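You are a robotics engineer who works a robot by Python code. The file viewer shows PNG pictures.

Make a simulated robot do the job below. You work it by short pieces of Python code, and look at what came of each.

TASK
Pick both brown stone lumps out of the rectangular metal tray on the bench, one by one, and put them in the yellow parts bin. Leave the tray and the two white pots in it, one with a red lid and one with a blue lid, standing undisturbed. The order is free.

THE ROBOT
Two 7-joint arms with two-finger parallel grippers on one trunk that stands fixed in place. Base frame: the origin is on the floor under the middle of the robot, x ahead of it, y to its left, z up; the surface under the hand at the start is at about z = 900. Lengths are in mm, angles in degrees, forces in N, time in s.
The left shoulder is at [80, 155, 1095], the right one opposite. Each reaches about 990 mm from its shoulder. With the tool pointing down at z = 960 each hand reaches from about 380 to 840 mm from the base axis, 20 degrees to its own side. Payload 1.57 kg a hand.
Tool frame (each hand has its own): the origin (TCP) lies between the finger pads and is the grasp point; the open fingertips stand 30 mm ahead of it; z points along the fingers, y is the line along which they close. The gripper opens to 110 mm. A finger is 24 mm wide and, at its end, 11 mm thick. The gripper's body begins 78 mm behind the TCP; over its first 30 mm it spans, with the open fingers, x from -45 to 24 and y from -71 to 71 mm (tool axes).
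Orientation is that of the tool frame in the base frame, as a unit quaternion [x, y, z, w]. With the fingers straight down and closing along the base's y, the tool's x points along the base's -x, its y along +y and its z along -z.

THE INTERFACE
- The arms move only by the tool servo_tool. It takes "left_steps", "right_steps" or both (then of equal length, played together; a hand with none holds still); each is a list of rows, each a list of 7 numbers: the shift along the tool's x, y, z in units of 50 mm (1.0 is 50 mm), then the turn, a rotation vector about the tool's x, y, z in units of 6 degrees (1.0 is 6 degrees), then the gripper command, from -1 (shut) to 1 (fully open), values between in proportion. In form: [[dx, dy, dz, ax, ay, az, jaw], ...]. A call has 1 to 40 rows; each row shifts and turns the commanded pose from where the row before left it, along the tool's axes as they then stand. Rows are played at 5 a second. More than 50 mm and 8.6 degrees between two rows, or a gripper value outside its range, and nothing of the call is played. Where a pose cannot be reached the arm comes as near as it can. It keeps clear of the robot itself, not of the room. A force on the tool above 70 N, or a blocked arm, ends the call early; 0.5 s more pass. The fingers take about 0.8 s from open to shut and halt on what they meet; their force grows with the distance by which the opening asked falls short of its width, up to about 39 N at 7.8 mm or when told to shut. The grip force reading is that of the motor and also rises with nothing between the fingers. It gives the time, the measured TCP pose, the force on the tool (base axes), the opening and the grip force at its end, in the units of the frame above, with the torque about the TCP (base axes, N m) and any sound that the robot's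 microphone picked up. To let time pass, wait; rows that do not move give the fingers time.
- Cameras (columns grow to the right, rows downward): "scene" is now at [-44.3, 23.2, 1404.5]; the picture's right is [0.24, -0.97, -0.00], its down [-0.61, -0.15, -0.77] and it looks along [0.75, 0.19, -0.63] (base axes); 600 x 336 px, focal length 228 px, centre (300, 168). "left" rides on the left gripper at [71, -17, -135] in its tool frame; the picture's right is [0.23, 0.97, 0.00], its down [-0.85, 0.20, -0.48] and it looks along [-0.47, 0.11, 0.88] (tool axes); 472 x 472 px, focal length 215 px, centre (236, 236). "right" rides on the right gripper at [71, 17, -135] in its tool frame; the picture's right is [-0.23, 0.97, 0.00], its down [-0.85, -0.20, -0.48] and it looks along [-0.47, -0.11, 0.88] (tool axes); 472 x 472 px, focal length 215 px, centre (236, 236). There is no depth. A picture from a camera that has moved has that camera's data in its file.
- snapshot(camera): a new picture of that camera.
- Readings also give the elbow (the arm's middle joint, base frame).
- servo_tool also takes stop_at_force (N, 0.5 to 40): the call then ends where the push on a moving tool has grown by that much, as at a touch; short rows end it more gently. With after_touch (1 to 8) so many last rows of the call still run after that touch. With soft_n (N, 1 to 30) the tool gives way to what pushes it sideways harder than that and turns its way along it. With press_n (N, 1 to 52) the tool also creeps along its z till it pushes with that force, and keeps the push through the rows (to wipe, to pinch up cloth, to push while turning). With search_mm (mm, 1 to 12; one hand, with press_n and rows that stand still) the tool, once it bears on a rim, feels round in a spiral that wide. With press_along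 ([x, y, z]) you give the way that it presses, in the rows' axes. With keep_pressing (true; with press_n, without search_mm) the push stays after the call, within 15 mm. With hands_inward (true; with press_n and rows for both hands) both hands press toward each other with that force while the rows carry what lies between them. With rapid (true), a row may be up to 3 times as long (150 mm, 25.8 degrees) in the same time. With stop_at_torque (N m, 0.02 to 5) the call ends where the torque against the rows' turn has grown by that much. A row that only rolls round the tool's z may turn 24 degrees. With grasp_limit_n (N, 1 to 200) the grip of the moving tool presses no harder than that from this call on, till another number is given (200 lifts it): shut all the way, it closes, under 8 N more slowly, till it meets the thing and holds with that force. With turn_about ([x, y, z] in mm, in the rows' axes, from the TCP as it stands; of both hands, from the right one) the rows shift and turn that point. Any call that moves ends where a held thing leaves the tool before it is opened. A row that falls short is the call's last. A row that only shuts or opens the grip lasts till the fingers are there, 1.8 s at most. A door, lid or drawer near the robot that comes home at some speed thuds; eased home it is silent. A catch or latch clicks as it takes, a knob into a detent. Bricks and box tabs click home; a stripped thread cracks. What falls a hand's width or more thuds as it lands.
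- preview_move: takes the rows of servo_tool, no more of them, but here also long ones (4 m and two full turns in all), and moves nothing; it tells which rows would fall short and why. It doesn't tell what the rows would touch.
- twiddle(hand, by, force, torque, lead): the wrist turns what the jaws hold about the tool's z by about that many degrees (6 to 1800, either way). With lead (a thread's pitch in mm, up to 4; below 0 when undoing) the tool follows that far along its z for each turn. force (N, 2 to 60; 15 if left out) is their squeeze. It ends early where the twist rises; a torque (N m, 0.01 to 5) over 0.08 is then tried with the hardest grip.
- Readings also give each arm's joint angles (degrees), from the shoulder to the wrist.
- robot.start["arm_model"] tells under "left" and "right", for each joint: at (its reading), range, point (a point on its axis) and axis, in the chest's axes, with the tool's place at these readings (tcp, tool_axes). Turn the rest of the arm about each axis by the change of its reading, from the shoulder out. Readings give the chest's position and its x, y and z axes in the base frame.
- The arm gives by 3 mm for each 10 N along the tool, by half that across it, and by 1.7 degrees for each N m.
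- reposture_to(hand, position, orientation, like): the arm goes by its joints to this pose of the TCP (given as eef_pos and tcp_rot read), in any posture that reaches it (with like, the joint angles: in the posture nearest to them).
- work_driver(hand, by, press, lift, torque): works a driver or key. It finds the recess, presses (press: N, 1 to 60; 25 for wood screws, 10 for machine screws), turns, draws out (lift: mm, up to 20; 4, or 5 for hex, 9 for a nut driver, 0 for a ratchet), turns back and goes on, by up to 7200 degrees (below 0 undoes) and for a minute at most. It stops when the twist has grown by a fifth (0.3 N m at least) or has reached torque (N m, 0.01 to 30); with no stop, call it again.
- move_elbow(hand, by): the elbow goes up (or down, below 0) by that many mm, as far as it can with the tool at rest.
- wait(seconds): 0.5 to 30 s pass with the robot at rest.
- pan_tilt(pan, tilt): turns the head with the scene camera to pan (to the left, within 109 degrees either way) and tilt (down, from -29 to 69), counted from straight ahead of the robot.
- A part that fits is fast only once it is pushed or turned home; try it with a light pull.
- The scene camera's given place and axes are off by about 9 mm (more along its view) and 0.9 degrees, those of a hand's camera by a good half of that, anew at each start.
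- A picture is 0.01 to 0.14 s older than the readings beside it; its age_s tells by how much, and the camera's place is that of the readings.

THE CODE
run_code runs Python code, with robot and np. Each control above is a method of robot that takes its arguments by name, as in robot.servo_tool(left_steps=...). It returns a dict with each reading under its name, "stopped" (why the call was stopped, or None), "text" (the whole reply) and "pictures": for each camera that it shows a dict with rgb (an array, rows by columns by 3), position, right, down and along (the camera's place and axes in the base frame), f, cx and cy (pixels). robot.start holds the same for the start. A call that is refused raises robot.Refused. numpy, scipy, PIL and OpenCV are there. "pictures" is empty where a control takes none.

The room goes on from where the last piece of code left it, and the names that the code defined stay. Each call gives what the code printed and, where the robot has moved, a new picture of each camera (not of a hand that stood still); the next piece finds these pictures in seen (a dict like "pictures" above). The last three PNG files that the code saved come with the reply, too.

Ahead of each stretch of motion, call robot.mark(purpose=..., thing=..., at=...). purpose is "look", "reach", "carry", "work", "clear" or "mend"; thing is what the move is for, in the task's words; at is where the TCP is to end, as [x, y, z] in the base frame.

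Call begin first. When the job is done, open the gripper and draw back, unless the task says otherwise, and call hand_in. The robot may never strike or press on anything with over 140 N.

Request:
begin()

```text
The code runs in /workdir/runs/start0.
clock: 0.0
left_eef_pos: [455.2, 237.9, 1344.1]
left_tcp_rot: [0.001, 1.0, 0.0, 0.0]
left_wrist_force: [0.0, 0.1, -0.8]
left_ft_torque: [0.01, 0.01, 0.0]
left_grip_width: 110.0
left_grasp_force: 0.1
left_joint angles: [-0.5, 0.0, -0.9, 78.3, -9.3, 101.4, -2.3]
left_elbow: [118.0, 218.4, 1480.9]
right_eef_pos: [409.9, -142.3, 1304.5]
right_tcp_rot: [0.0, 1.0, 0.0, -0.001]
right_wrist_force: [0.4, -0.3, 0.2]
right_ft_torque: [0.01, -0.01, 0.0]
right_grip_width: 110.3
right_grasp_force: 0.1
right_joint angles: [-5.9, -6.9, 7.5, 94.6, -8.1, 94.2, 12.9]
right_elbow: [71.8, -214.5, 1481.4]
chest position: [82.8, -0.4, 1094.3]
chest axes: [[1.0, -0.0002, -0.0021], [0.0002, 1.0, -0.0002], [0.0021, 0.0002, 1.0]]
head pan, tilt: [13.9, 39.1]
at 0 s; pictures: scene, right, left
```

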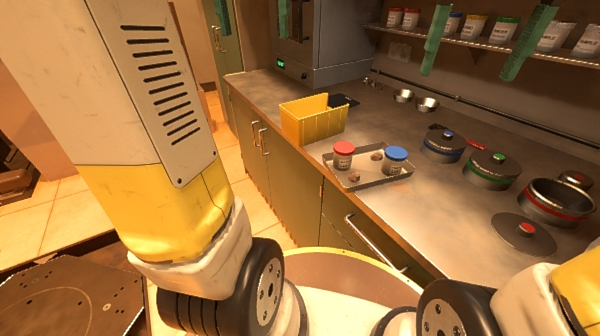

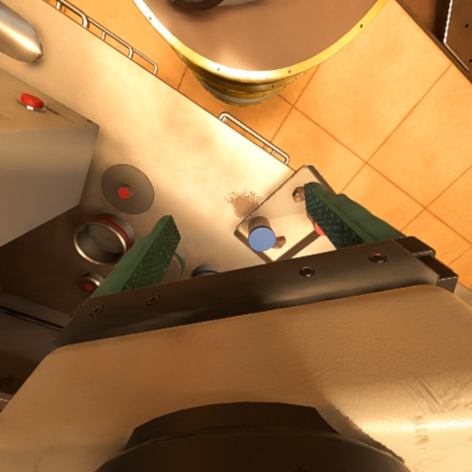

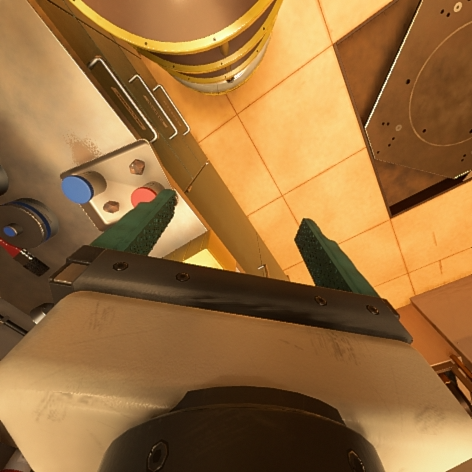

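```python
from PIL import Image
import cv2
P=robot.start['pictures']
for k,v in P.items():
    print(k,{a:(np.round(b,3).tolist() if a!='rgb' else b.shape) for a,b in v.items()})
def crop(p,box,s,name):
    im=Image.fromarray(np.asarray(p['rgb']).astype(np.uint8)).crop(box)
    im=im.resize((im.width*s,im.height*s),Image.BICUBIC); im.save(name)
crop(P['scene'],(260,70,440,210),6,'s.png')
crop(P['left'],(40,120,240,290),5,'l.png')
crop(P['right'],(210,140,360,290),6,'r.png')
print(robot.start['arm_model'])
print(robot.start.keys())
```

```text
scene {'position': [-44.3, 23.2, 1404.5], 'right': [0.241, -0.971, -0.0], 'down': [-0.614, -0.152, -0.774], 'along': [0.752, 0.187, -0.633], 'f': 228.5, 'cx': 300.0, 'cy': 168.0, 'age_s': 0.03, 'rgb': (336, 600, 3)}
right {'position': [338.9, -127.7, 1440.4], 'right': [0.227, 0.974, -0.0], 'down': [0.856, -0.2, 0.478], 'along': [0.465, -0.109, -0.879], 'f': 215.2, 'cx': 236.0, 'cy': 236.0, 'age_s': 0.023, 'rgb': (472, 472, 3)}
left {'position': [383.2, 220.5, 1480.5], 'right': [-0.226, 0.974, 0.0], 'down': [0.857, 0.198, 0.476], 'along': [0.464, 0.108, -0.88], 'f': 215.2, 'cx': 236.0, 'cy': 236.0, 'age_s': 0.045, 'rgb': (472, 472, 3)}
{'left': {'at': [-0.48, 0.01, -0.92, 78.32, -9.35, 101.38, -2.33], 'range': [[-129.0, 129.0], [-84.0, 118.0], [-147.0, 147.0], [2.0, 147.0], [-164.0, 164.0], [-115.0, 115.0], [-172.0, 172.0]], 'point': [[-2.0, 131.0, -147.8], [-2.4, 154.8, 0.3], [-2.6, 173.6, 116.5], [35.4, 217.5, 387.5], [136.5, 227.9, 447.1], [368.0, 237.3, 494.5], [368.2, 237.3, 424.5]], 'axis': [[-0.0021, 0.1592, 0.9872], [0.0087, 0.9872, -0.1591], [0.0019, -0.1592, -0.9872], [-0.0073, 0.9872, -0.1592], [-0.9789, -0.0396, -0.2005], [-0.0404, 0.9992, 0.0], [-0.0033, -0.0001, 1.0]], 'slides': [False, False, False, False, False, False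, False], 'tcp': [368.8, 237.3, 251.5], 'tool_axes': [[-1.0, 0.0003, -0.0033], [0.0003, 1.0, 0.0001], [0.0033, 0.0001, -1.0]]}, 'right': {'at': [-5.94, -6.86, 7.46, 94.59, -8.06, 94.24, 12.89], 'range': [[-129.0, 129.0], [-84.0, 118.0], [-147.0, 147.0], [2.0, 147.0], [-164.0, 164.0], [-115.0, 115.0], [-172.0, 172.0]], 'point': [[-2.0, -131.2, -147.8], [-2.4, -155.2, 0.3], [-16.6, -175.2, 115.3], [-12.6, -214.0, 389.8], [93.9, -195.2, 436.4], [323.8, -142.6, 454.6], [324.0, -142.6, 384.6]], 'axis': [[0.0021, 0.1595, -0.9872], [-0.1039, 0.9819, 0.1584], [-0.1209, -0.1705, 0.9779], [-0.2312, 0.9629, 0.1393], [0.9719, 0.2222, 0.0771], [-0.2228, 0.9749, -0.0005], [0.0032, 0.0002, -1.0]], 'slides': [False, False, False, False, False, False, False], 'tcp': [324.6, -142.5, 211.6], 'tool_axes': [[-1.0, 0.0002, -0.0032], [0.0002, 1.0, 0.0002], [0.0032, 0.0002, -1.0]]}}
dict_keys(['stopped', 'text', 'clock', 'left_eef_pos', 'left_tcp_rot', 'left_wrist_force', 'left_ft_torque', 'left_grip_width', 'left_grasp_force', 'left_joint angles', 'left_elbow', 'right_eef_pos', 'right_tcp_rot', 'right_wrist_force', 'right_ft_torque', 'right_grip_width', 'right_grasp_force', 'right_joint angles', 'right_elbow', 'chest position', 'chest axes', 'head pan, tilt', 'pictures', 'arm_model'])
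at 0 s; pictures: s.png, l.png, r.png
```

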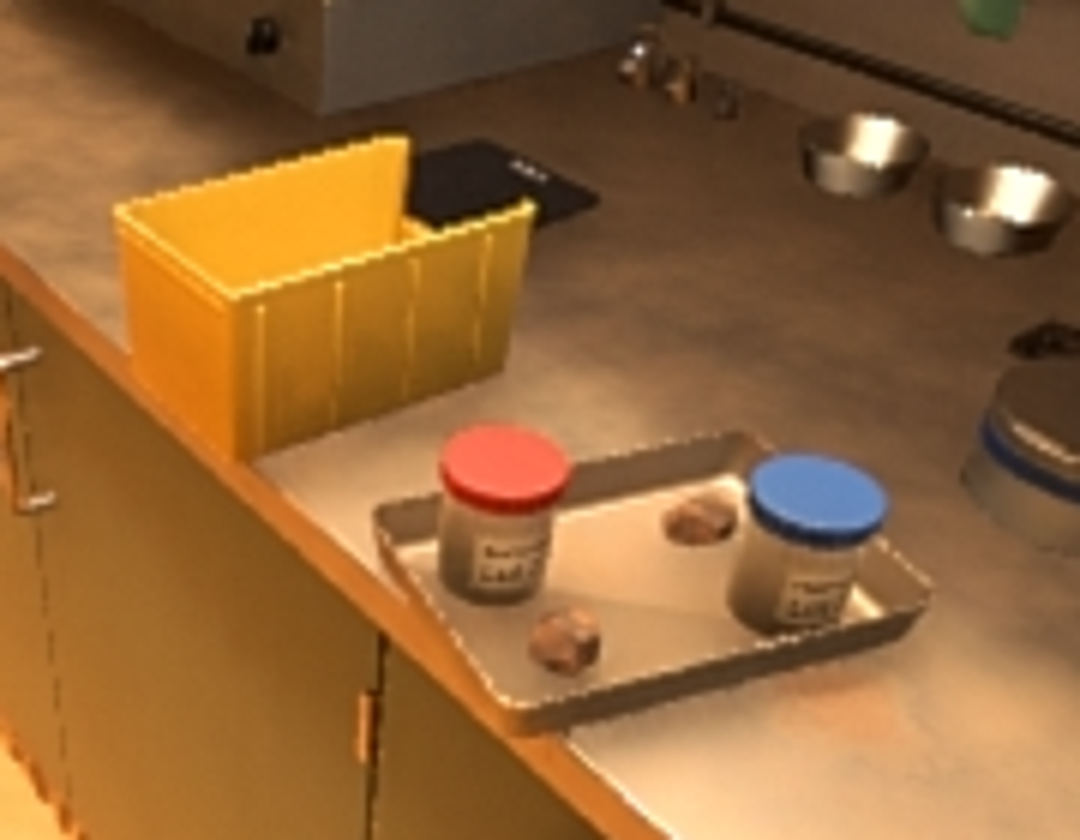

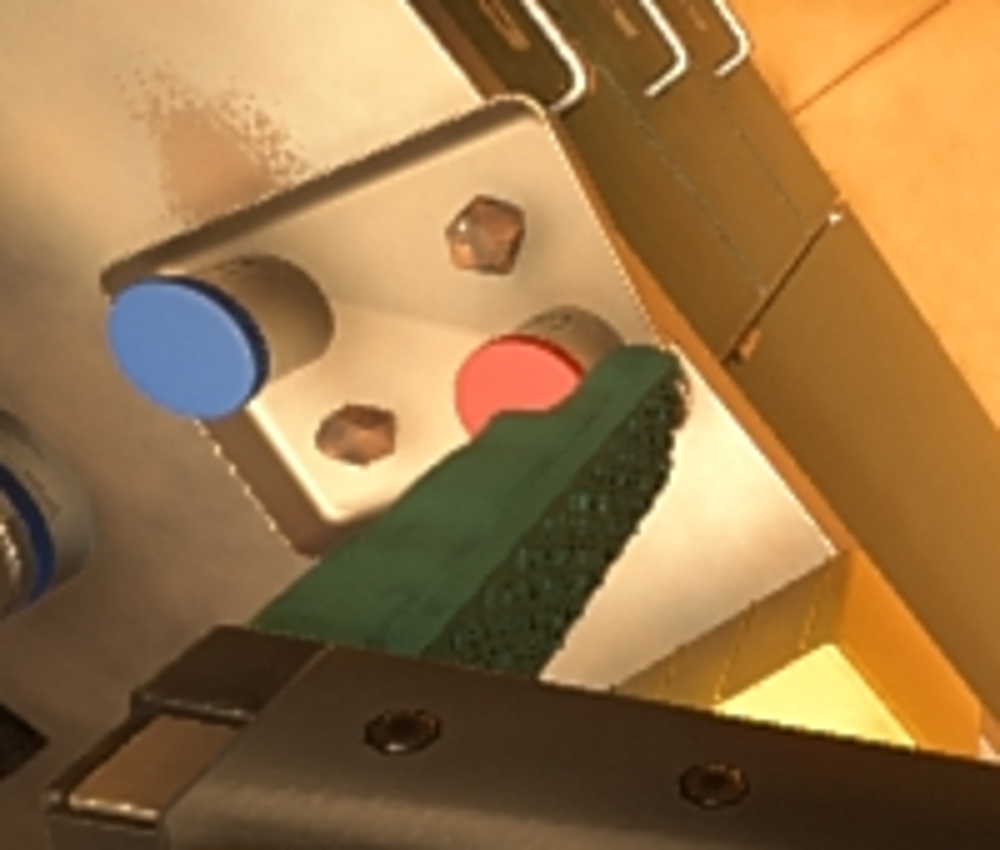

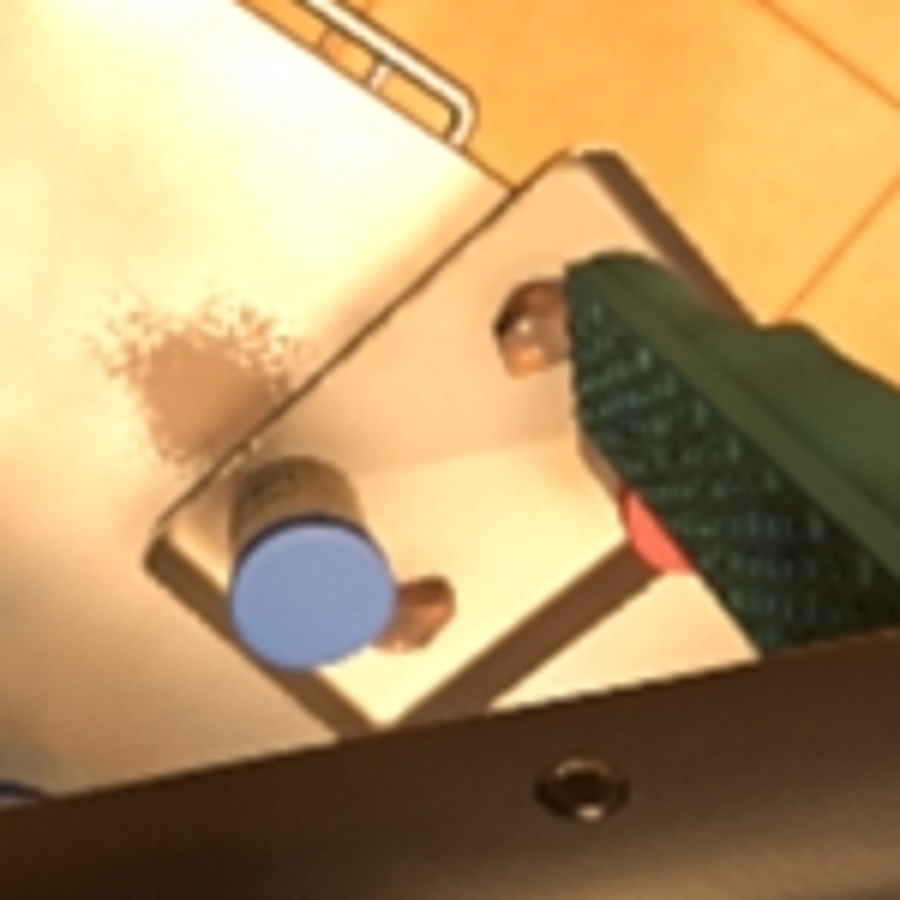

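```python
def ray(p,u,v):
    d=np.array(p['along'])+np.array(p['right'])*(u-p['cx'])/p['f']+np.array(p['down'])*(v-p['cy'])/p['f']
    return np.array(p['position'],float),d/np.linalg.norm(d)
def onz(p,u,v,z):
    o,d=ray(p,u,v); return o+d*(z-o[2])/d[2]
def tri(*obs):
    A=np.zeros((3,3));b=np.zeros(3);rs=[]
    for p,u,v in obs:
        o,d=ray(p,u,v);M=np.eye(3)-np.outer(d,d);A+=M;b+=M@o;rs.append((o,M))
    x=np.linalg.solve(A,b)
    return np.round(x,1),[round(float(np.linalg.norm(M@(x-o))),1) for o,M in rs]
def proj(p,X):
    d=np.array(X,float)-np.array(p['position']);z=d@np.array(p['along'])
    return np.array([p['cx']+p['f']*(d@np.array(p['right']))/z,p['cy']+p['f']*(d@np.array(p['down']))/z])
S=lambda u,v:(P['scene'],260+u/6,70+v/6)
L=lambda u,v:(P['left'],40+u/5,120+v/5)
R=lambda u,v:(P['right'],210+u/6,140+v/6)
print('blue',tri(S(818,495),L(183,348),R(312,597)))
print('red',tri(S(505,463),L(520,392)))
print('stoneA',tri(S(565,642),L(486,235),R(540,328)))
print('stoneB',tri(S(701,520),L(357,434),R(413,614)))
print('tray near corner',tri(S(515,712),L(530,98),R(590,150)))
print('tray right corner',tri(S(932,590),L(103,277),R(148,550)))
print('tray far corner',tri(S(748,432),L(305,555)))
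print('tray left corner',tri(S(377,512),L(688,370)))
print('bin bottom corner',tri(S(243,462),L(838,552)))
for z in (900,):
  for n,uv in dict(b_near=(243,462),b_right=(503,372),b_left=(135,372)).items(): print(n,onz(*S(*uv),z))
for z in (990,1000,1010,1020,1030):
  print(z,[np.round(onz(*S(*uv),z)).tolist() for uv in [(236,297),(533,203),(408,137),(115,210)]])
```

```text
blue (array([ 614.1, -126.3,  972.4]), [8.2, 6.1, 3.2])
red (array([599.5,  36.8, 977.9]), [4.5, 4.5])
stoneA (array([545.1,  -8.4, 904.1]), [5.7, 4.0, 3.3])
stoneB (array([674. , -80.1, 905.2]), [7.9, 5.8, 3.6])
tray near corner (array([472.5,  14.5, 914.3]), [6.6, 4.6, 3.0])
tray right corner (array([ 603.2, -194. ,  926.6]), [10.6, 8.1, 5.8])
tray far corner (array([ 756.1, -107.8,  920.1]), [7.8, 7.8])
tray left corner (array([583.9, 105.9, 943.1]), [7.0, 7.0])
bin bottom corner (array([693.6, 203.9, 892.3]), [0.5, 0.5])
b_near [682.14484889 201.58892894 900.        ]
b_right [839.26174142  47.37184279 900.        ]
b_left [775.59272885 304.75836491 900.        ]
990 [[736.0, 220.0, 990.0], [929.0, 45.0, 990.0], [1034.0, 152.0, 990.0], [845.0, 337.0, 990.0]]
1000 [[717.0, 215.0, 1000.0], [906.0, 45.0, 1000.0], [1008.0, 149.0, 1000.0], [823.0, 329.0, 1000.0]]
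1010 [[698.0, 210.0, 1010.0], [882.0, 44.0, 1010.0], [982.0, 146.0, 1010.0], [802.0, 322.0, 1010.0]]
1020 [[679.0, 205.0, 1020.0], [859.0, 44.0, 1020.0], [956.0, 143.0, 1020.0], [780.0, 314.0, 1020.0]]
1030 [[660.0, 201.0, 1030.0], [835.0, 43.0, 1030.0], [930.0, 140.0, 1030.0], [759.0, 307.0, 1030.0]]
at 0 s; pictures: none, as the robot has not moved
```

```python
from scipy.spatial.transform import Rotation as Ro, Slerp
from scipy.interpolate import CubicSpline
st=robot.start
def down(yaw,tilt=0,tdir=0):
    R0=Ro.from_euler('z',yaw,degrees=True)*Ro.from_quat([0,1,0,0])
    if tilt:
        # fingers lean toward direction tdir
        ax=np.array([np.sin(np.radians(tdir)),-np.cos(np.radians(tdir)),0])
        R0=Ro.from_rotvec(ax*np.radians(tilt))*R0
    return R0
jaw=lambda w: float(np.clip(w/55.-1,-1,1))
def chaikin(pts,r):
    # polyline with rounded corners of size r
    pts=[np.array(p,float) for p in pts]; out=[pts[0]]
    for i in range(1,len(pts)-1):
        a,b,c=pts[i-1],pts[i],pts[i+1]
        la,lc=np.linalg.norm(a-b),np.linalg.norm(c-b)
        ra=min(r,la*(0.9 if i==1 else .5)); rc=min(r,lc*(0.9 if i==len(pts)-2 else .5))
        p0=b+(a-b)/la*ra;p2=b+(c-b)/lc*rc
        for t in np.linspace(0,1,15): out.append((1-t)**2*p0+2*t*(1-t)*b+t*t*p2)
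    out.append(pts[-1]); return np.array(out)
def plan(p0,R0,way,R1,j0,j1,v=30,r=50,rot=(0,1),jw=(0,1),n=None):
    C=chaikin([p0]+list(way),r); s=np.r_[0,np.cumsum(np.linalg.norm(np.diff(C,axis=0),axis=1))]
    Ln=s[-1]; ang=np.degrees((R0.inv()*R1).magnitude())
    if n is None: n=int(max(3,np.ceil(Ln/v*1.3),np.ceil(ang/6.5*1.3/(rot[1]-rot[0]))))
    w=np.minimum(1,np.minimum(np.arange(n)+.6,n-np.arange(n)-.4)/max(1,min(3.5,n*.3)))
    f=np.cumsum(w)/w.sum(); sl=Slerp([0,1],Ro.concatenate([R0,R1]))
    rows=[];p=np.array(p0,float);Rc=R0;poses=[]
    for fi in f:
        q=np.array([np.interp(fi*Ln,s,C[:,k]) for k in range(3)])
        Rn=sl(float(np.clip((fi-rot[0])/(rot[1]-rot[0]),0,1)))
        d=Rc.inv().apply(q-p)/50; a=np.degrees((Rc.inv()*Rn).as_rotvec())/6
        j=j0+(j1-j0)*float(np.clip((fi-jw[0])/(jw[1]-jw[0]),0,1))
        rows.append([*map(float,d),*map(float,a),j]);p=q;Rc=Rn;poses.append(q)
    return rows,np.array(poses)
def cur(): return np.array(st['left_eef_pos'],float),Ro.from_quat(st['left_tcp_rot'])
def show(r):
    print({k:r[k] for k in r if k.startswith('left_') or k in('stopped','clock')})
    for l in r['text'].splitlines():
        if 'sound' in l.lower() or 'stop' in l.lower(): print(l)
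p0,R0=cur()
rows1,ps=plan(p0,R0,[[545,-8,1120],[545,-8,1040]],down(38),1,jaw(72),v=38,r=70,rot=(0,.85),jw=(.2,.8))
print(len(rows1)); print(robot.preview_move(left_steps=rows1)['text'])
def longrows(p,Rc,lst):
    out=[]
    for q,Rn in lst:
        q=np.array(q,float)
        out.append([*map(float,Rc.inv().apply(q-p)/50),*map(float,np.degrees((Rc.inv()*Rn).as_rotvec())/6),0.]);p=q;Rc=Rn
    return out
print(robot.preview_move(left_steps=longrows(p0,R0,[([545,-8,1040],down(38)),([545,-8,928],down(38)),([545,-8,1080],down(38)),([800,205,1080],down(47)),([800,205,935],down(47)),([800,205,1080],down(47)),([674,-80,1080],down(38)),([674,-80,928],down(38)),([674,-80,1080],down(38)),([830,180,1080],down(47)),([830,180,935],down(47))]))['text'])
```

```text
15
every row is in reach
left hand would fall short: row 4, 6, 10, 11 (row 4: the arm is stretched; short by 16.0 mm and 0.0 degrees; no clear posture reaches the last pose from here; it does with the tool turned by [1.0, -15.0, 0.0] degrees about the base axes)
at 0 s; pictures: scene
```

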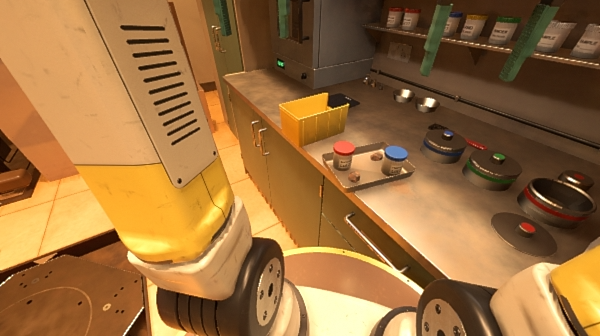

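```python
robot.mark(purpose="reach",thing="near brown stone lump",at=[545,-8,930])
st=robot.servo_tool(left_steps=rows1); show(st)
V1=st['pictures']; print(V1.keys())
crop(V1['left'],(86,80,386,340),4,'l.png')
```

```text
{'stopped': None, 'clock': 4.0, 'left_eef_pos': [543.6, -8.4, 1040.1], 'left_tcp_rot': [-0.326, 0.946, 0.002, 0.001], 'left_wrist_force': [0.3, -0.3, -0.2], 'left_ft_torque': [0.0, 0.0, 0.0], 'left_grip_width': 72.1, 'left_grasp_force': 0.0, 'left_joint angles': [-18.3, 24.6, 5.5, 102.5, -13.0, 57.3, 68.9], 'left_elbow': [266.5, 143.6, 1443.9]}
dict_keys([])
Traceback (most recent call last):
  File "code4", line 5, in <module>
    crop(V1['left'],(86,80,386,340),4,'l.png')
         ~~^^^^^^^^
KeyError: 'left'
at 4 s; pictures: scene, left
```

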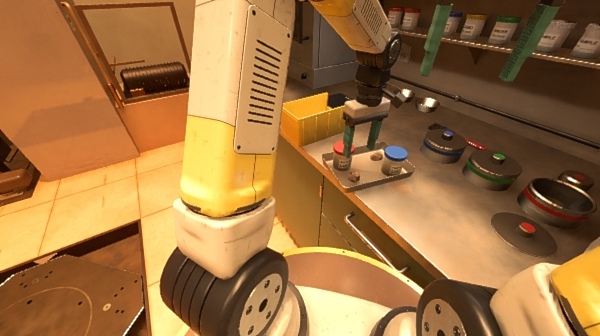

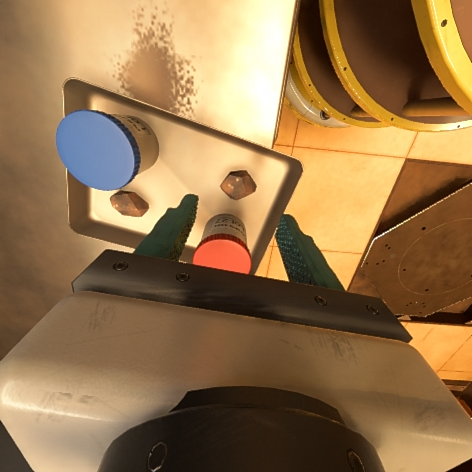

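```python
V1=dict(seen); p=V1['left']
print({a:b for a,b in p.items() if a!='rgb'})
crop(p,(50,60,320,290),4,'l.png')
crop(p,(208,155,268,215),14,'a.png')
crop(p,(100,175,160,235),14,'b.png')
```

```text
{'position': array([ 497.9,  -66.3, 1176.9]), 'right': array([-0.7788,  0.6271,  0.0017]), 'down': array([0.5507, 0.6827, 0.4803]), 'along': array([ 0.3002,  0.375 , -0.8771]), 'f': 215.2, 'cx': 236.0, 'cy': 236.0, 'age_s': 0.039}
at 4 s; pictures: l.png, a.png, b.png
```

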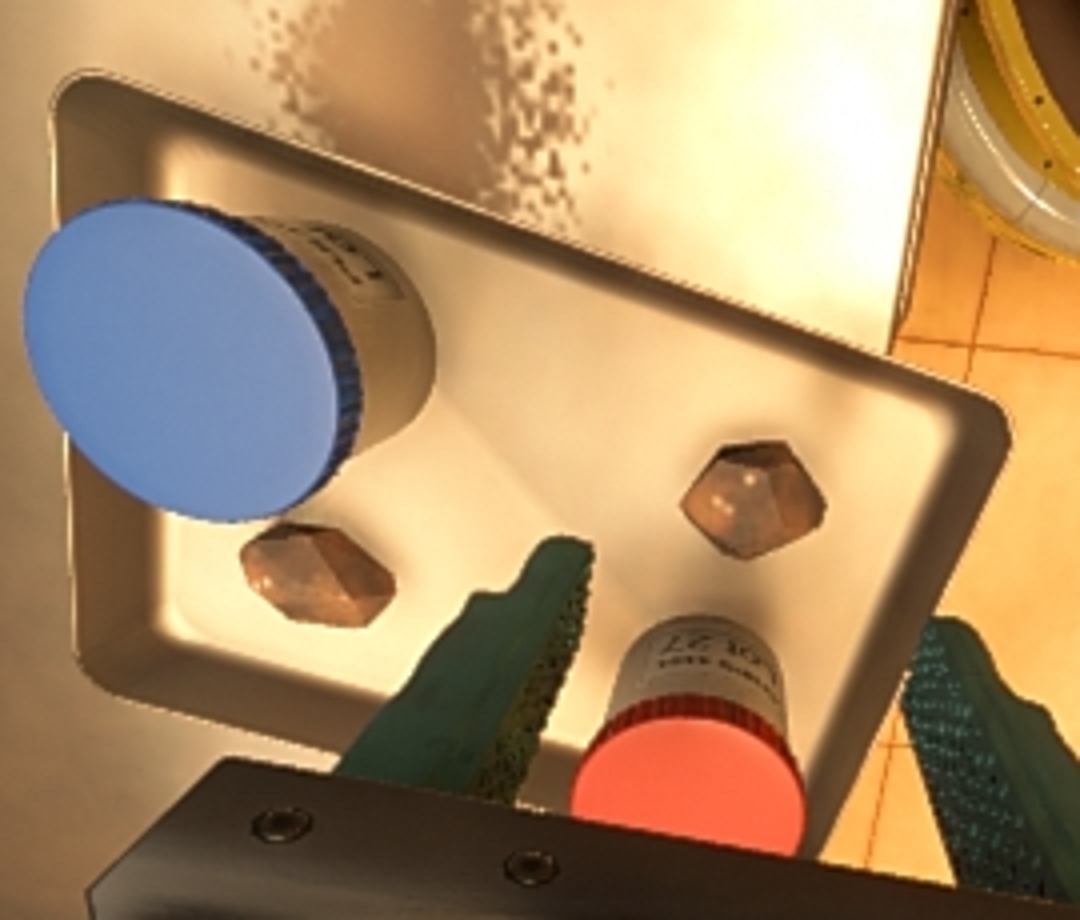

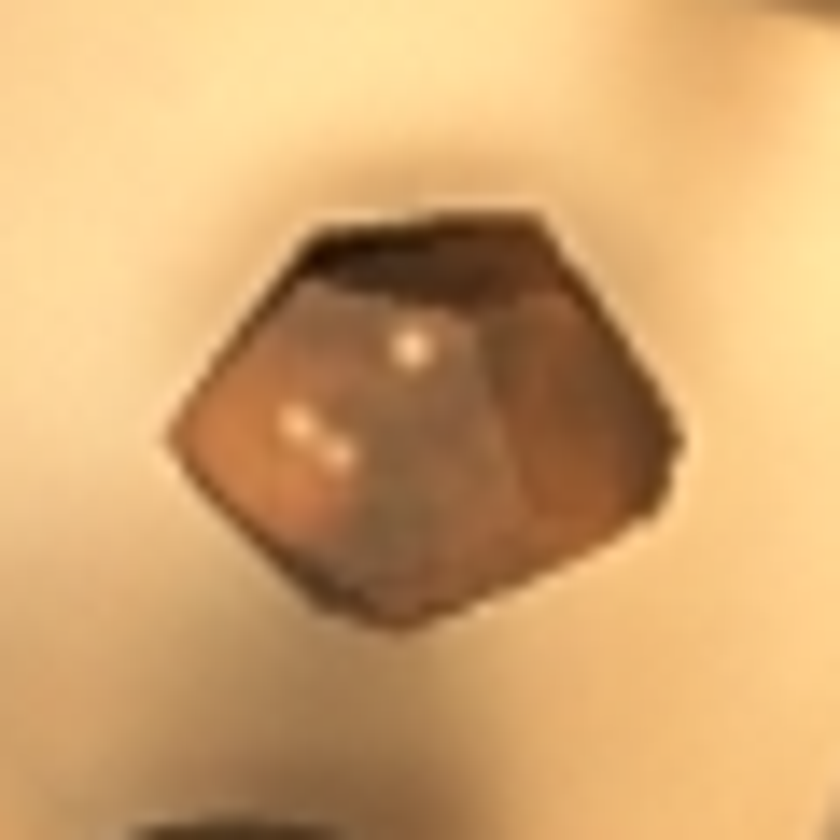

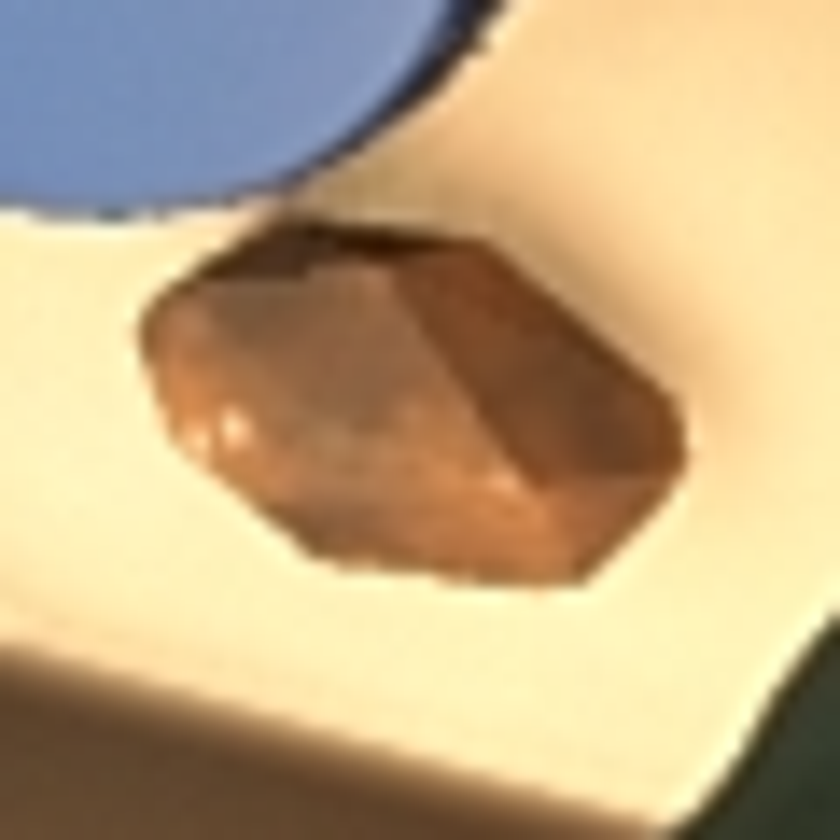

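```python
L1=lambda u,v:(V1['left'],50+u/4,60+v/4)
print('A',tri(L1(753,497),L(486,235)),tri(L1(753,497),L(486,235),S(565,642),R(540,328)))
print('B',tri(L1(318,575),L(357,434)),tri(L1(318,575),S(701,520),L(357,434),R(413,614)))
print('blue',tri(L1(185,362),L(183,348)))
print('red',tri(L1(688,803),L(520,392)))
print('near',tri(L1(1003,412),L(530,98)))
print('right',tri(L1(65,80),L(103,277)))
print('far',tri(L1(88,680),L(305,555)))
print('floor far',tri(L1(165,635),L(325,520)))
print('floor near',tri(L1(950,415),L(533,115)))
def ortho(p,z,x0,x1,y0,y1,s):
    # picture up = +x, left = +y
    xs=np.arange(x1,x0,-1/s);ys=np.arange(y1,y0,-1/s)
    X,Y=np.meshgrid(xs,ys,indexing='ij');D=np.stack([X,Y,np.full_like(X,z)],-1)-np.array(p['position'])
    zz=D@np.array(p['along']);u=p['cx']+p['f']*(D@np.array(p['right']))/zz-.5;v=p['cy']+p['f']*(D@np.array(p['down']))/zz-.5
    im=cv2.remap(np.asarray(p['rgb']).astype(np.uint8),u.astype(np.float32),v.astype(np.float32),cv2.INTER_CUBIC)
    g=20 if x1-x0<200 else 50
    for x in range(int(np.ceil(x0/g)*g),int(x1),g):
        r=int((x1-x)*s);cv2.line(im,(0,r),(im.shape[1],r),(0,255,255),1);cv2.putText(im,str(x),(2,r-2),0,.45,(0,0,255),1)
    for y in range(int(np.ceil(y0/g)*g),int(y1),g):
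        c=int((y1-y)*s);cv2.line(im,(c,0),(c,im.shape[0]),(0,255,255),1);cv2.putText(im,str(y),(c+2,12),0,.45,(0,0,255),1)
    return im
Image.fromarray(ortho(V1['left'],908,440,780,-220,140,3)).save('o.png')
Image.fromarray(np.hstack([ortho(q,908,500,590,-55,35,6) for q in (V1['left'],P['left'])])).save('a.png')
Image.fromarray(np.hstack([ortho(q,908,630,720,-125,-35,6) for q in (V1['left'],P['left'])])).save('b.png')
pp,Rr=cur()
for sgn in(-1,1):
    print([proj(V1['left'],pp+Rr.apply([dx,sgn*36,30])).round(1) for dx in(-12,0,12)])
```

```text
A (array([544.5,  -5.6, 902.3]), [2.5, 2.5]) (array([543.4,  -7.9, 906. ]), [2.1, 4.8, 6.0, 1.9])
B (array([677.5, -77.7, 896.4]), [1.3, 1.3]) (array([672.4, -79.1, 906.1]), [3.0, 8.6, 5.7, 2.3])
blue (array([ 620.1, -129.3,  956.4]), [1.0, 1.0])
red (array([601.9,  38. , 969.1]), [0.7, 0.7])
near (array([470.4,  18.4, 915.4]), [3.1, 3.1])
right (array([ 617. , -207.6,  895.3]), [0.7, 0.7])
far (array([ 754.6, -101.8,  915.8]), [0.4, 0.4])
floor far (array([737.8, -98. , 897. ]), [1.5, 1.5])
floor near (array([481.2,  14.2, 897.8]), [2.6, 2.6])
[array([192.3, 221.6]), array([194.2, 208.8]), array([196.3, 195.1])]
[array([272.9, 238.4]), array([277.2, 226.6]), array([281.7, 214. ])]
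at 4 s; pictures: o.png, a.png, b.png
```

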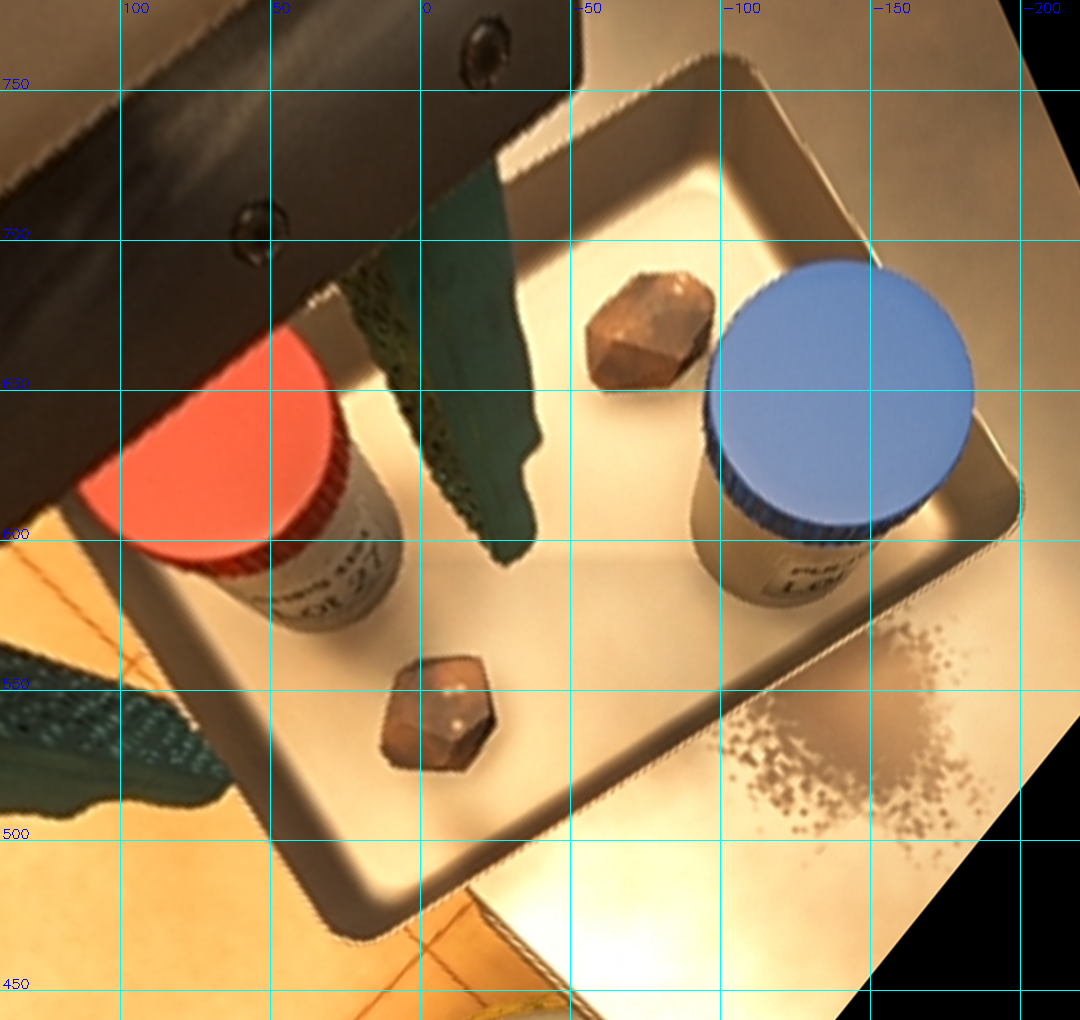

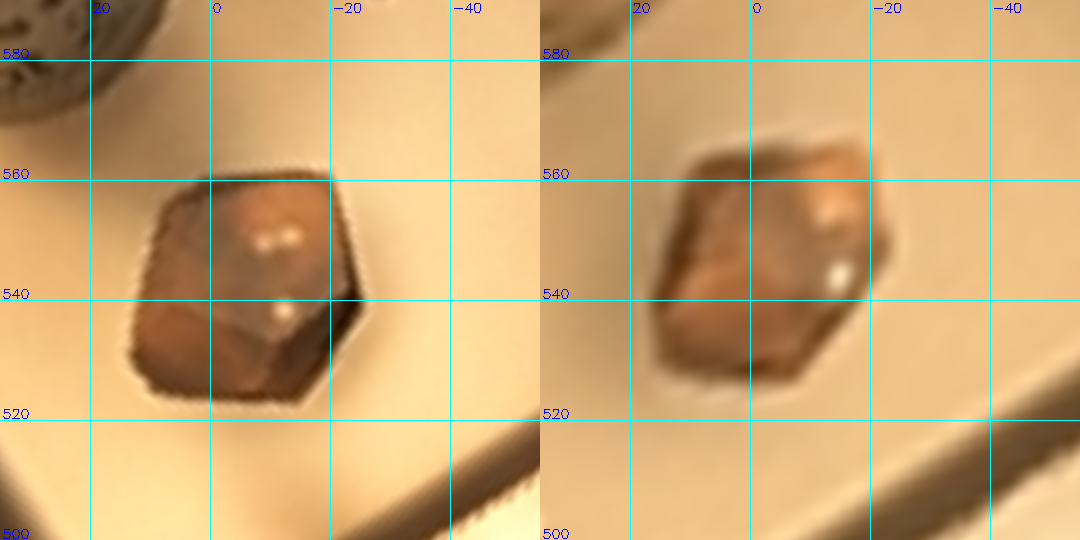

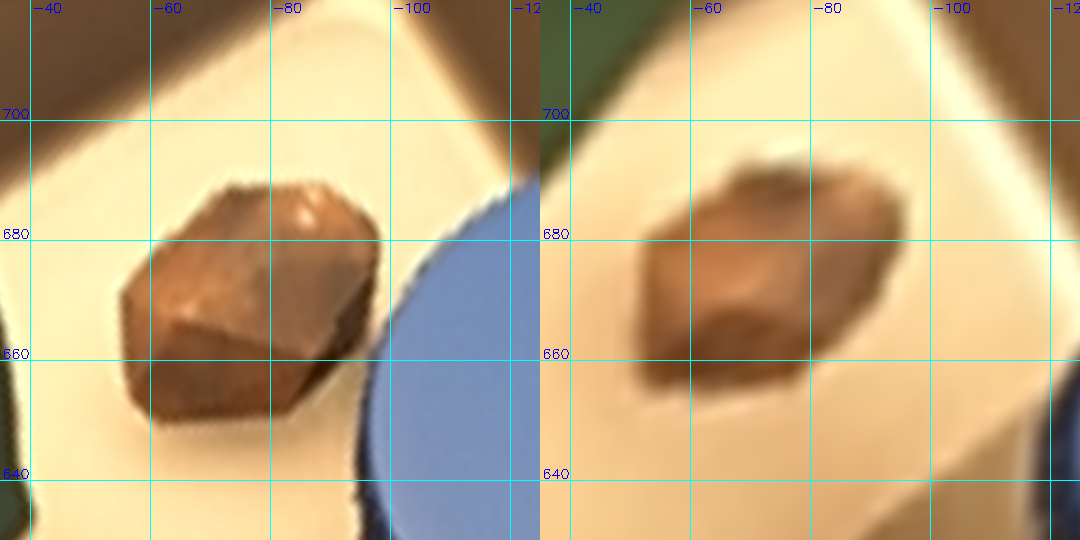

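```python
p0,R0=cur()
rows,ps=plan(p0,R0,[[542.5,-6,972]],down(2),jaw(72),jaw(62),v=20,rot=(0,1),jw=(0,.5))
print(len(rows))
st=robot.servo_tool(left_steps=rows); show(st)
V2=robot.snapshot(camera='left')['pictures']
crop(V2['left'],(130,100,360,300),4,'l.png')
Image.fromarray(np.hstack([ortho(q,906,500,590,-55,35,6) for q in (V2['left'],V1['left'])])).save('a.png')
```

```text
8
{'stopped': None, 'clock': 6.0, 'left_eef_pos': [543.4, -5.6, 973.0], 'left_tcp_rot': [-0.019, 1.0, -0.002, -0.001], 'left_wrist_force': [-0.6, 1.1, 0.6], 'left_ft_torque': [-0.02, 0.04, -0.02], 'left_grip_width': 62.1, 'left_grasp_force': 0.0, 'left_joint angles': [-12.0, 30.0, 11.8, 107.1, -19.1, 48.5, 37.8], 'left_elbow': [304.1, 152.1, 1419.4]}
at 6 s; pictures: scene, left, l.png, a.png
```

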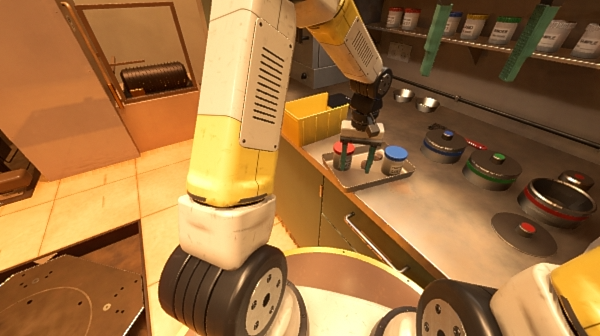

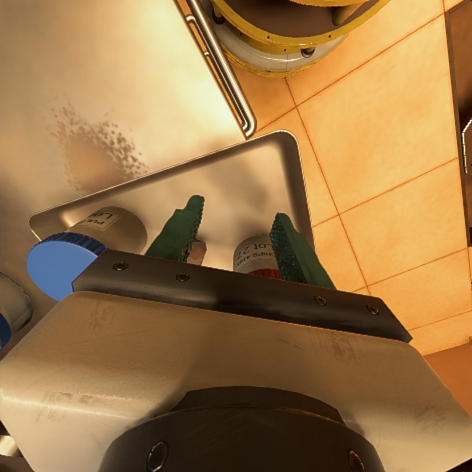

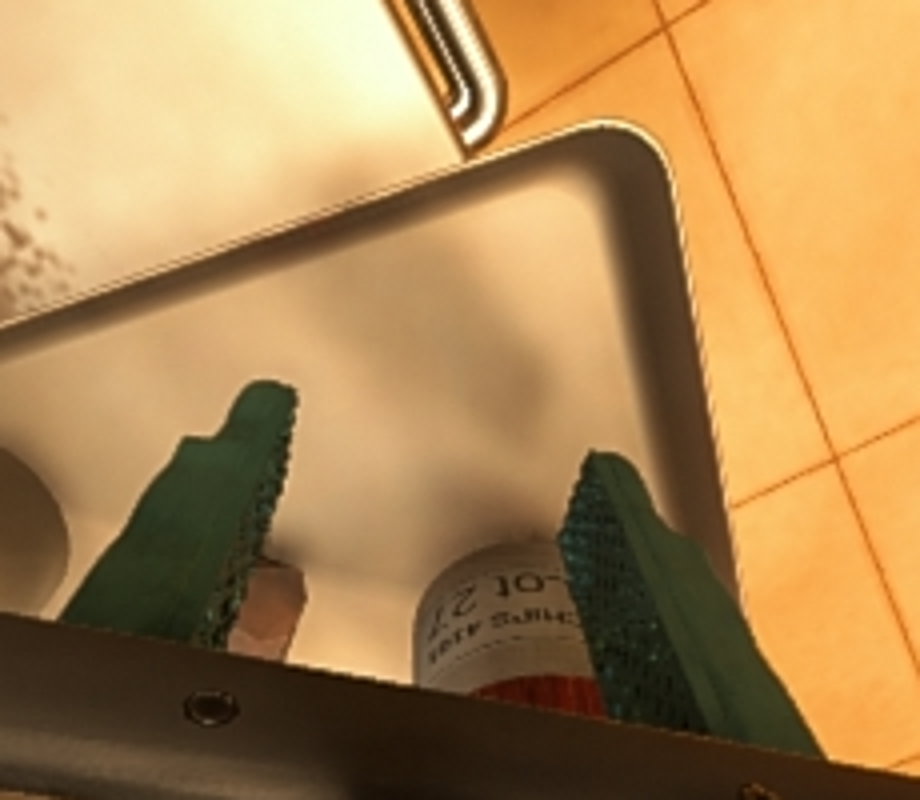

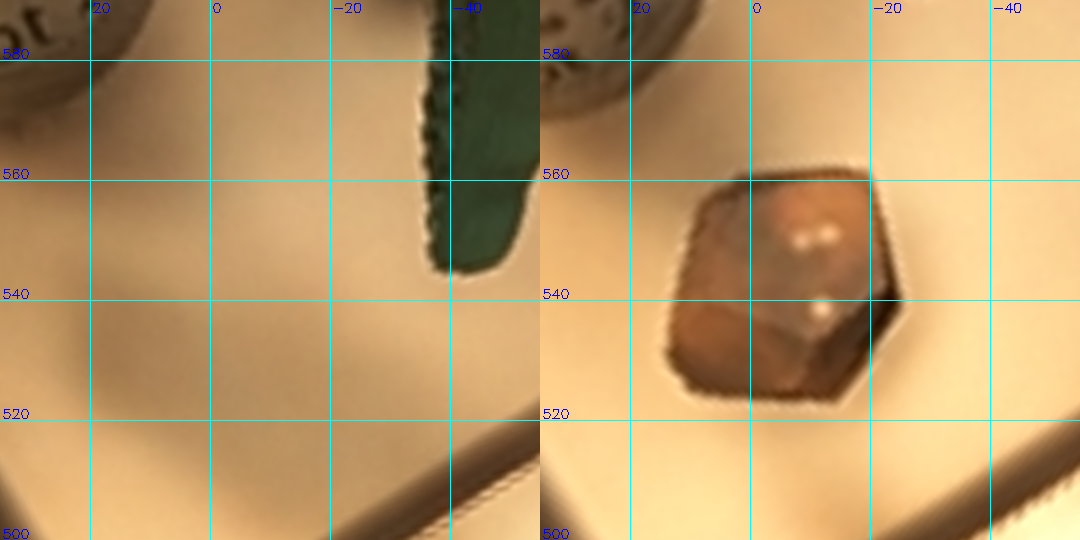

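```python
print(st['text'])
W={c:robot.snapshot(camera=c)['pictures'][c] for c in('scene','right','left')}
crop(W['scene'],(260,70,440,210),6,'s.png')
crop(W['right'],(210,140,360,290),6,'r.png')
crop(W['left'],(0,0,472,340),2,'l.png')
```

```text
clock: 6.0
left_eef_pos: [543.4, -5.6, 973.0]
left_tcp_rot: [-0.019, 1.0, -0.002, -0.001]
left_wrist_force: [-0.6, 1.1, 0.6]
left_ft_torque: [-0.02, 0.04, -0.02]
left_grip_width: 62.1
left_grasp_force: 0.0
left_joint angles: [-12.0, 30.0, 11.8, 107.1, -19.1, 48.5, 37.8]
left_elbow: [304.1, 152.1, 1419.4]
right_eef_pos: [409.6, -142.7, 1304.3]
right_tcp_rot: [0.0, 1.0, 0.0, -0.001]
right_wrist_force: [0.3, 0.4, -0.1]
right_ft_torque: [-0.01, 0.01, 0.03]
right_grip_width: 110.3
right_grasp_force: 0.1
right_joint angles: [-6.0, -7.0, 7.5, 94.7, -8.0, 94.3, 12.9]
right_elbow: [69.6, -215.8, 1485.9]
left joints allow a turn about the tool's z of: [250.0, -170.0]
chest position: [83.3, -0.9, 1094.3]
chest axes: [[1.0, 0.0, -0.0027], [0.0, 1.0, 0.0003], [0.0027, -0.0003, 1.0]]
head pan, tilt: [13.9, 39.1]
at 6 s; pictures: s.png, r.png, l.png
```

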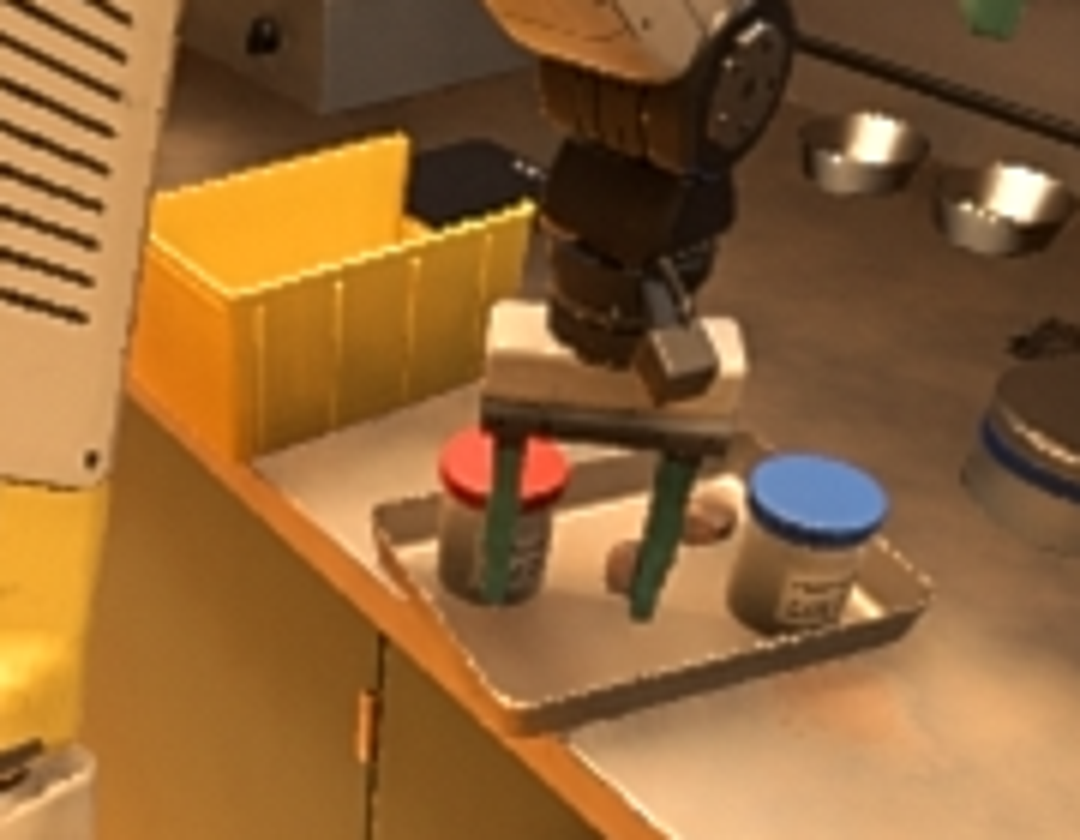

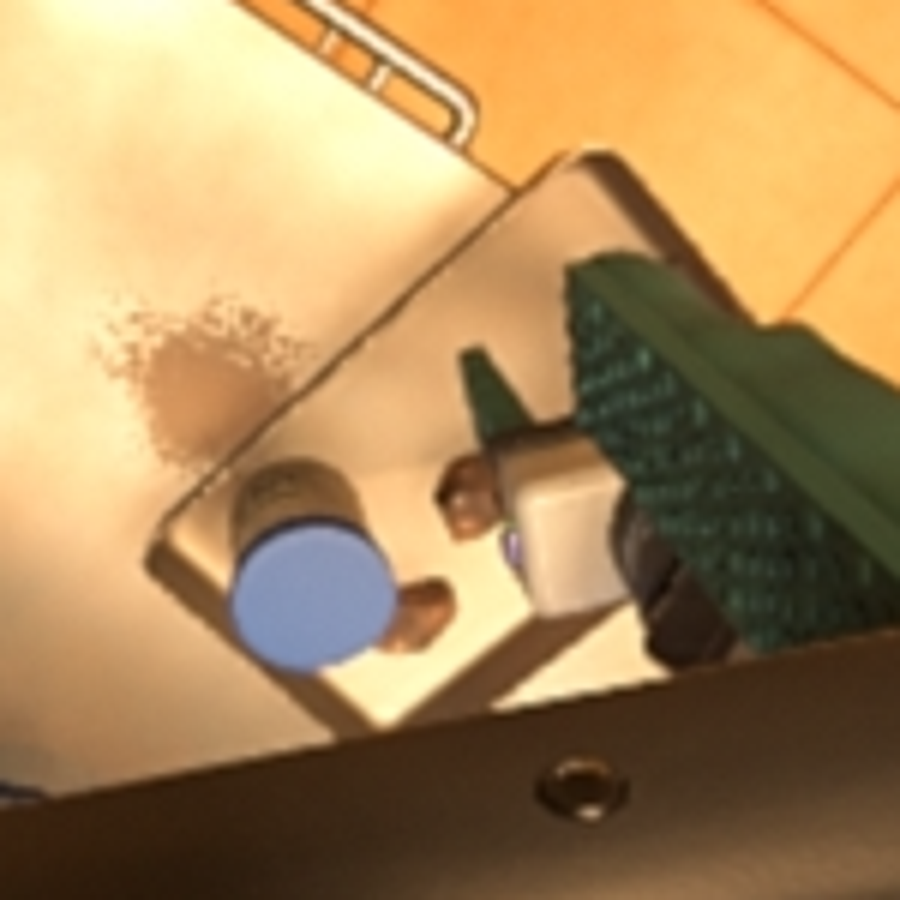

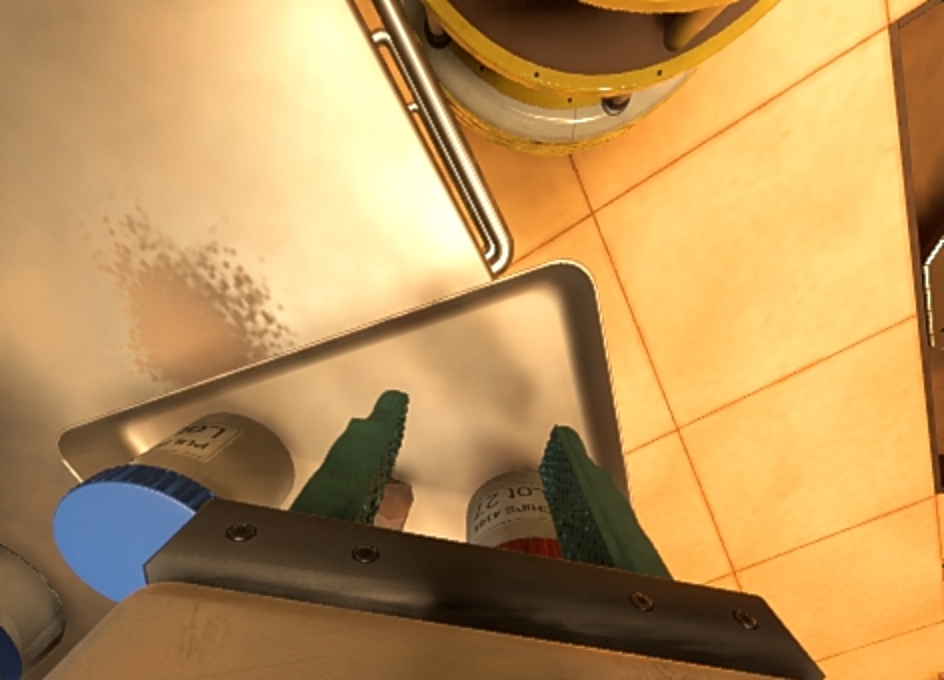

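```python
Rw=lambda u,v:(W['right'],210+u/6,140+v/6)
Sw=lambda u,v:(W['scene'],260+u/6,70+v/6)
a=onz(*R(523,328),912);b=onz(*Rw(459,498),912);print(a,b,b-a)
a=onz(*R(493,330),905);b=onz(*Rw(434,498),905);print(a,b,b-a)
a=onz(*S(530,642),905);b=onz(*Sw(605,568),905);print(a,b,b-a)
Image.fromarray(ortho(W['left'],906,440,780,-220,140,3)).save('o.png')
Image.fromarray(ortho(W['right'],906,440,780,-220,140,3)).save('o2.png')
Image.fromarray(ortho(P['right'],906,440,780,-220,140,3)).save('o3.png')
```

```text
[537.76687766 -15.3181786  912.        ] [609.65305106 -51.19466801 912.        ] [ 71.88617339 -35.87648942   0.        ]
[538.37322411 -26.40446728 905.        ] [610.65043237 -61.29081603 905.        ] [ 72.27720826 -34.88634875   0.        ]
[541.84897984   4.67720267 905.        ] [618.54043456 -32.89287258 905.        ] [ 76.69145472 -37.57007525   0.        ]
at 6 s; pictures: o.png, o2.png, o3.png
```

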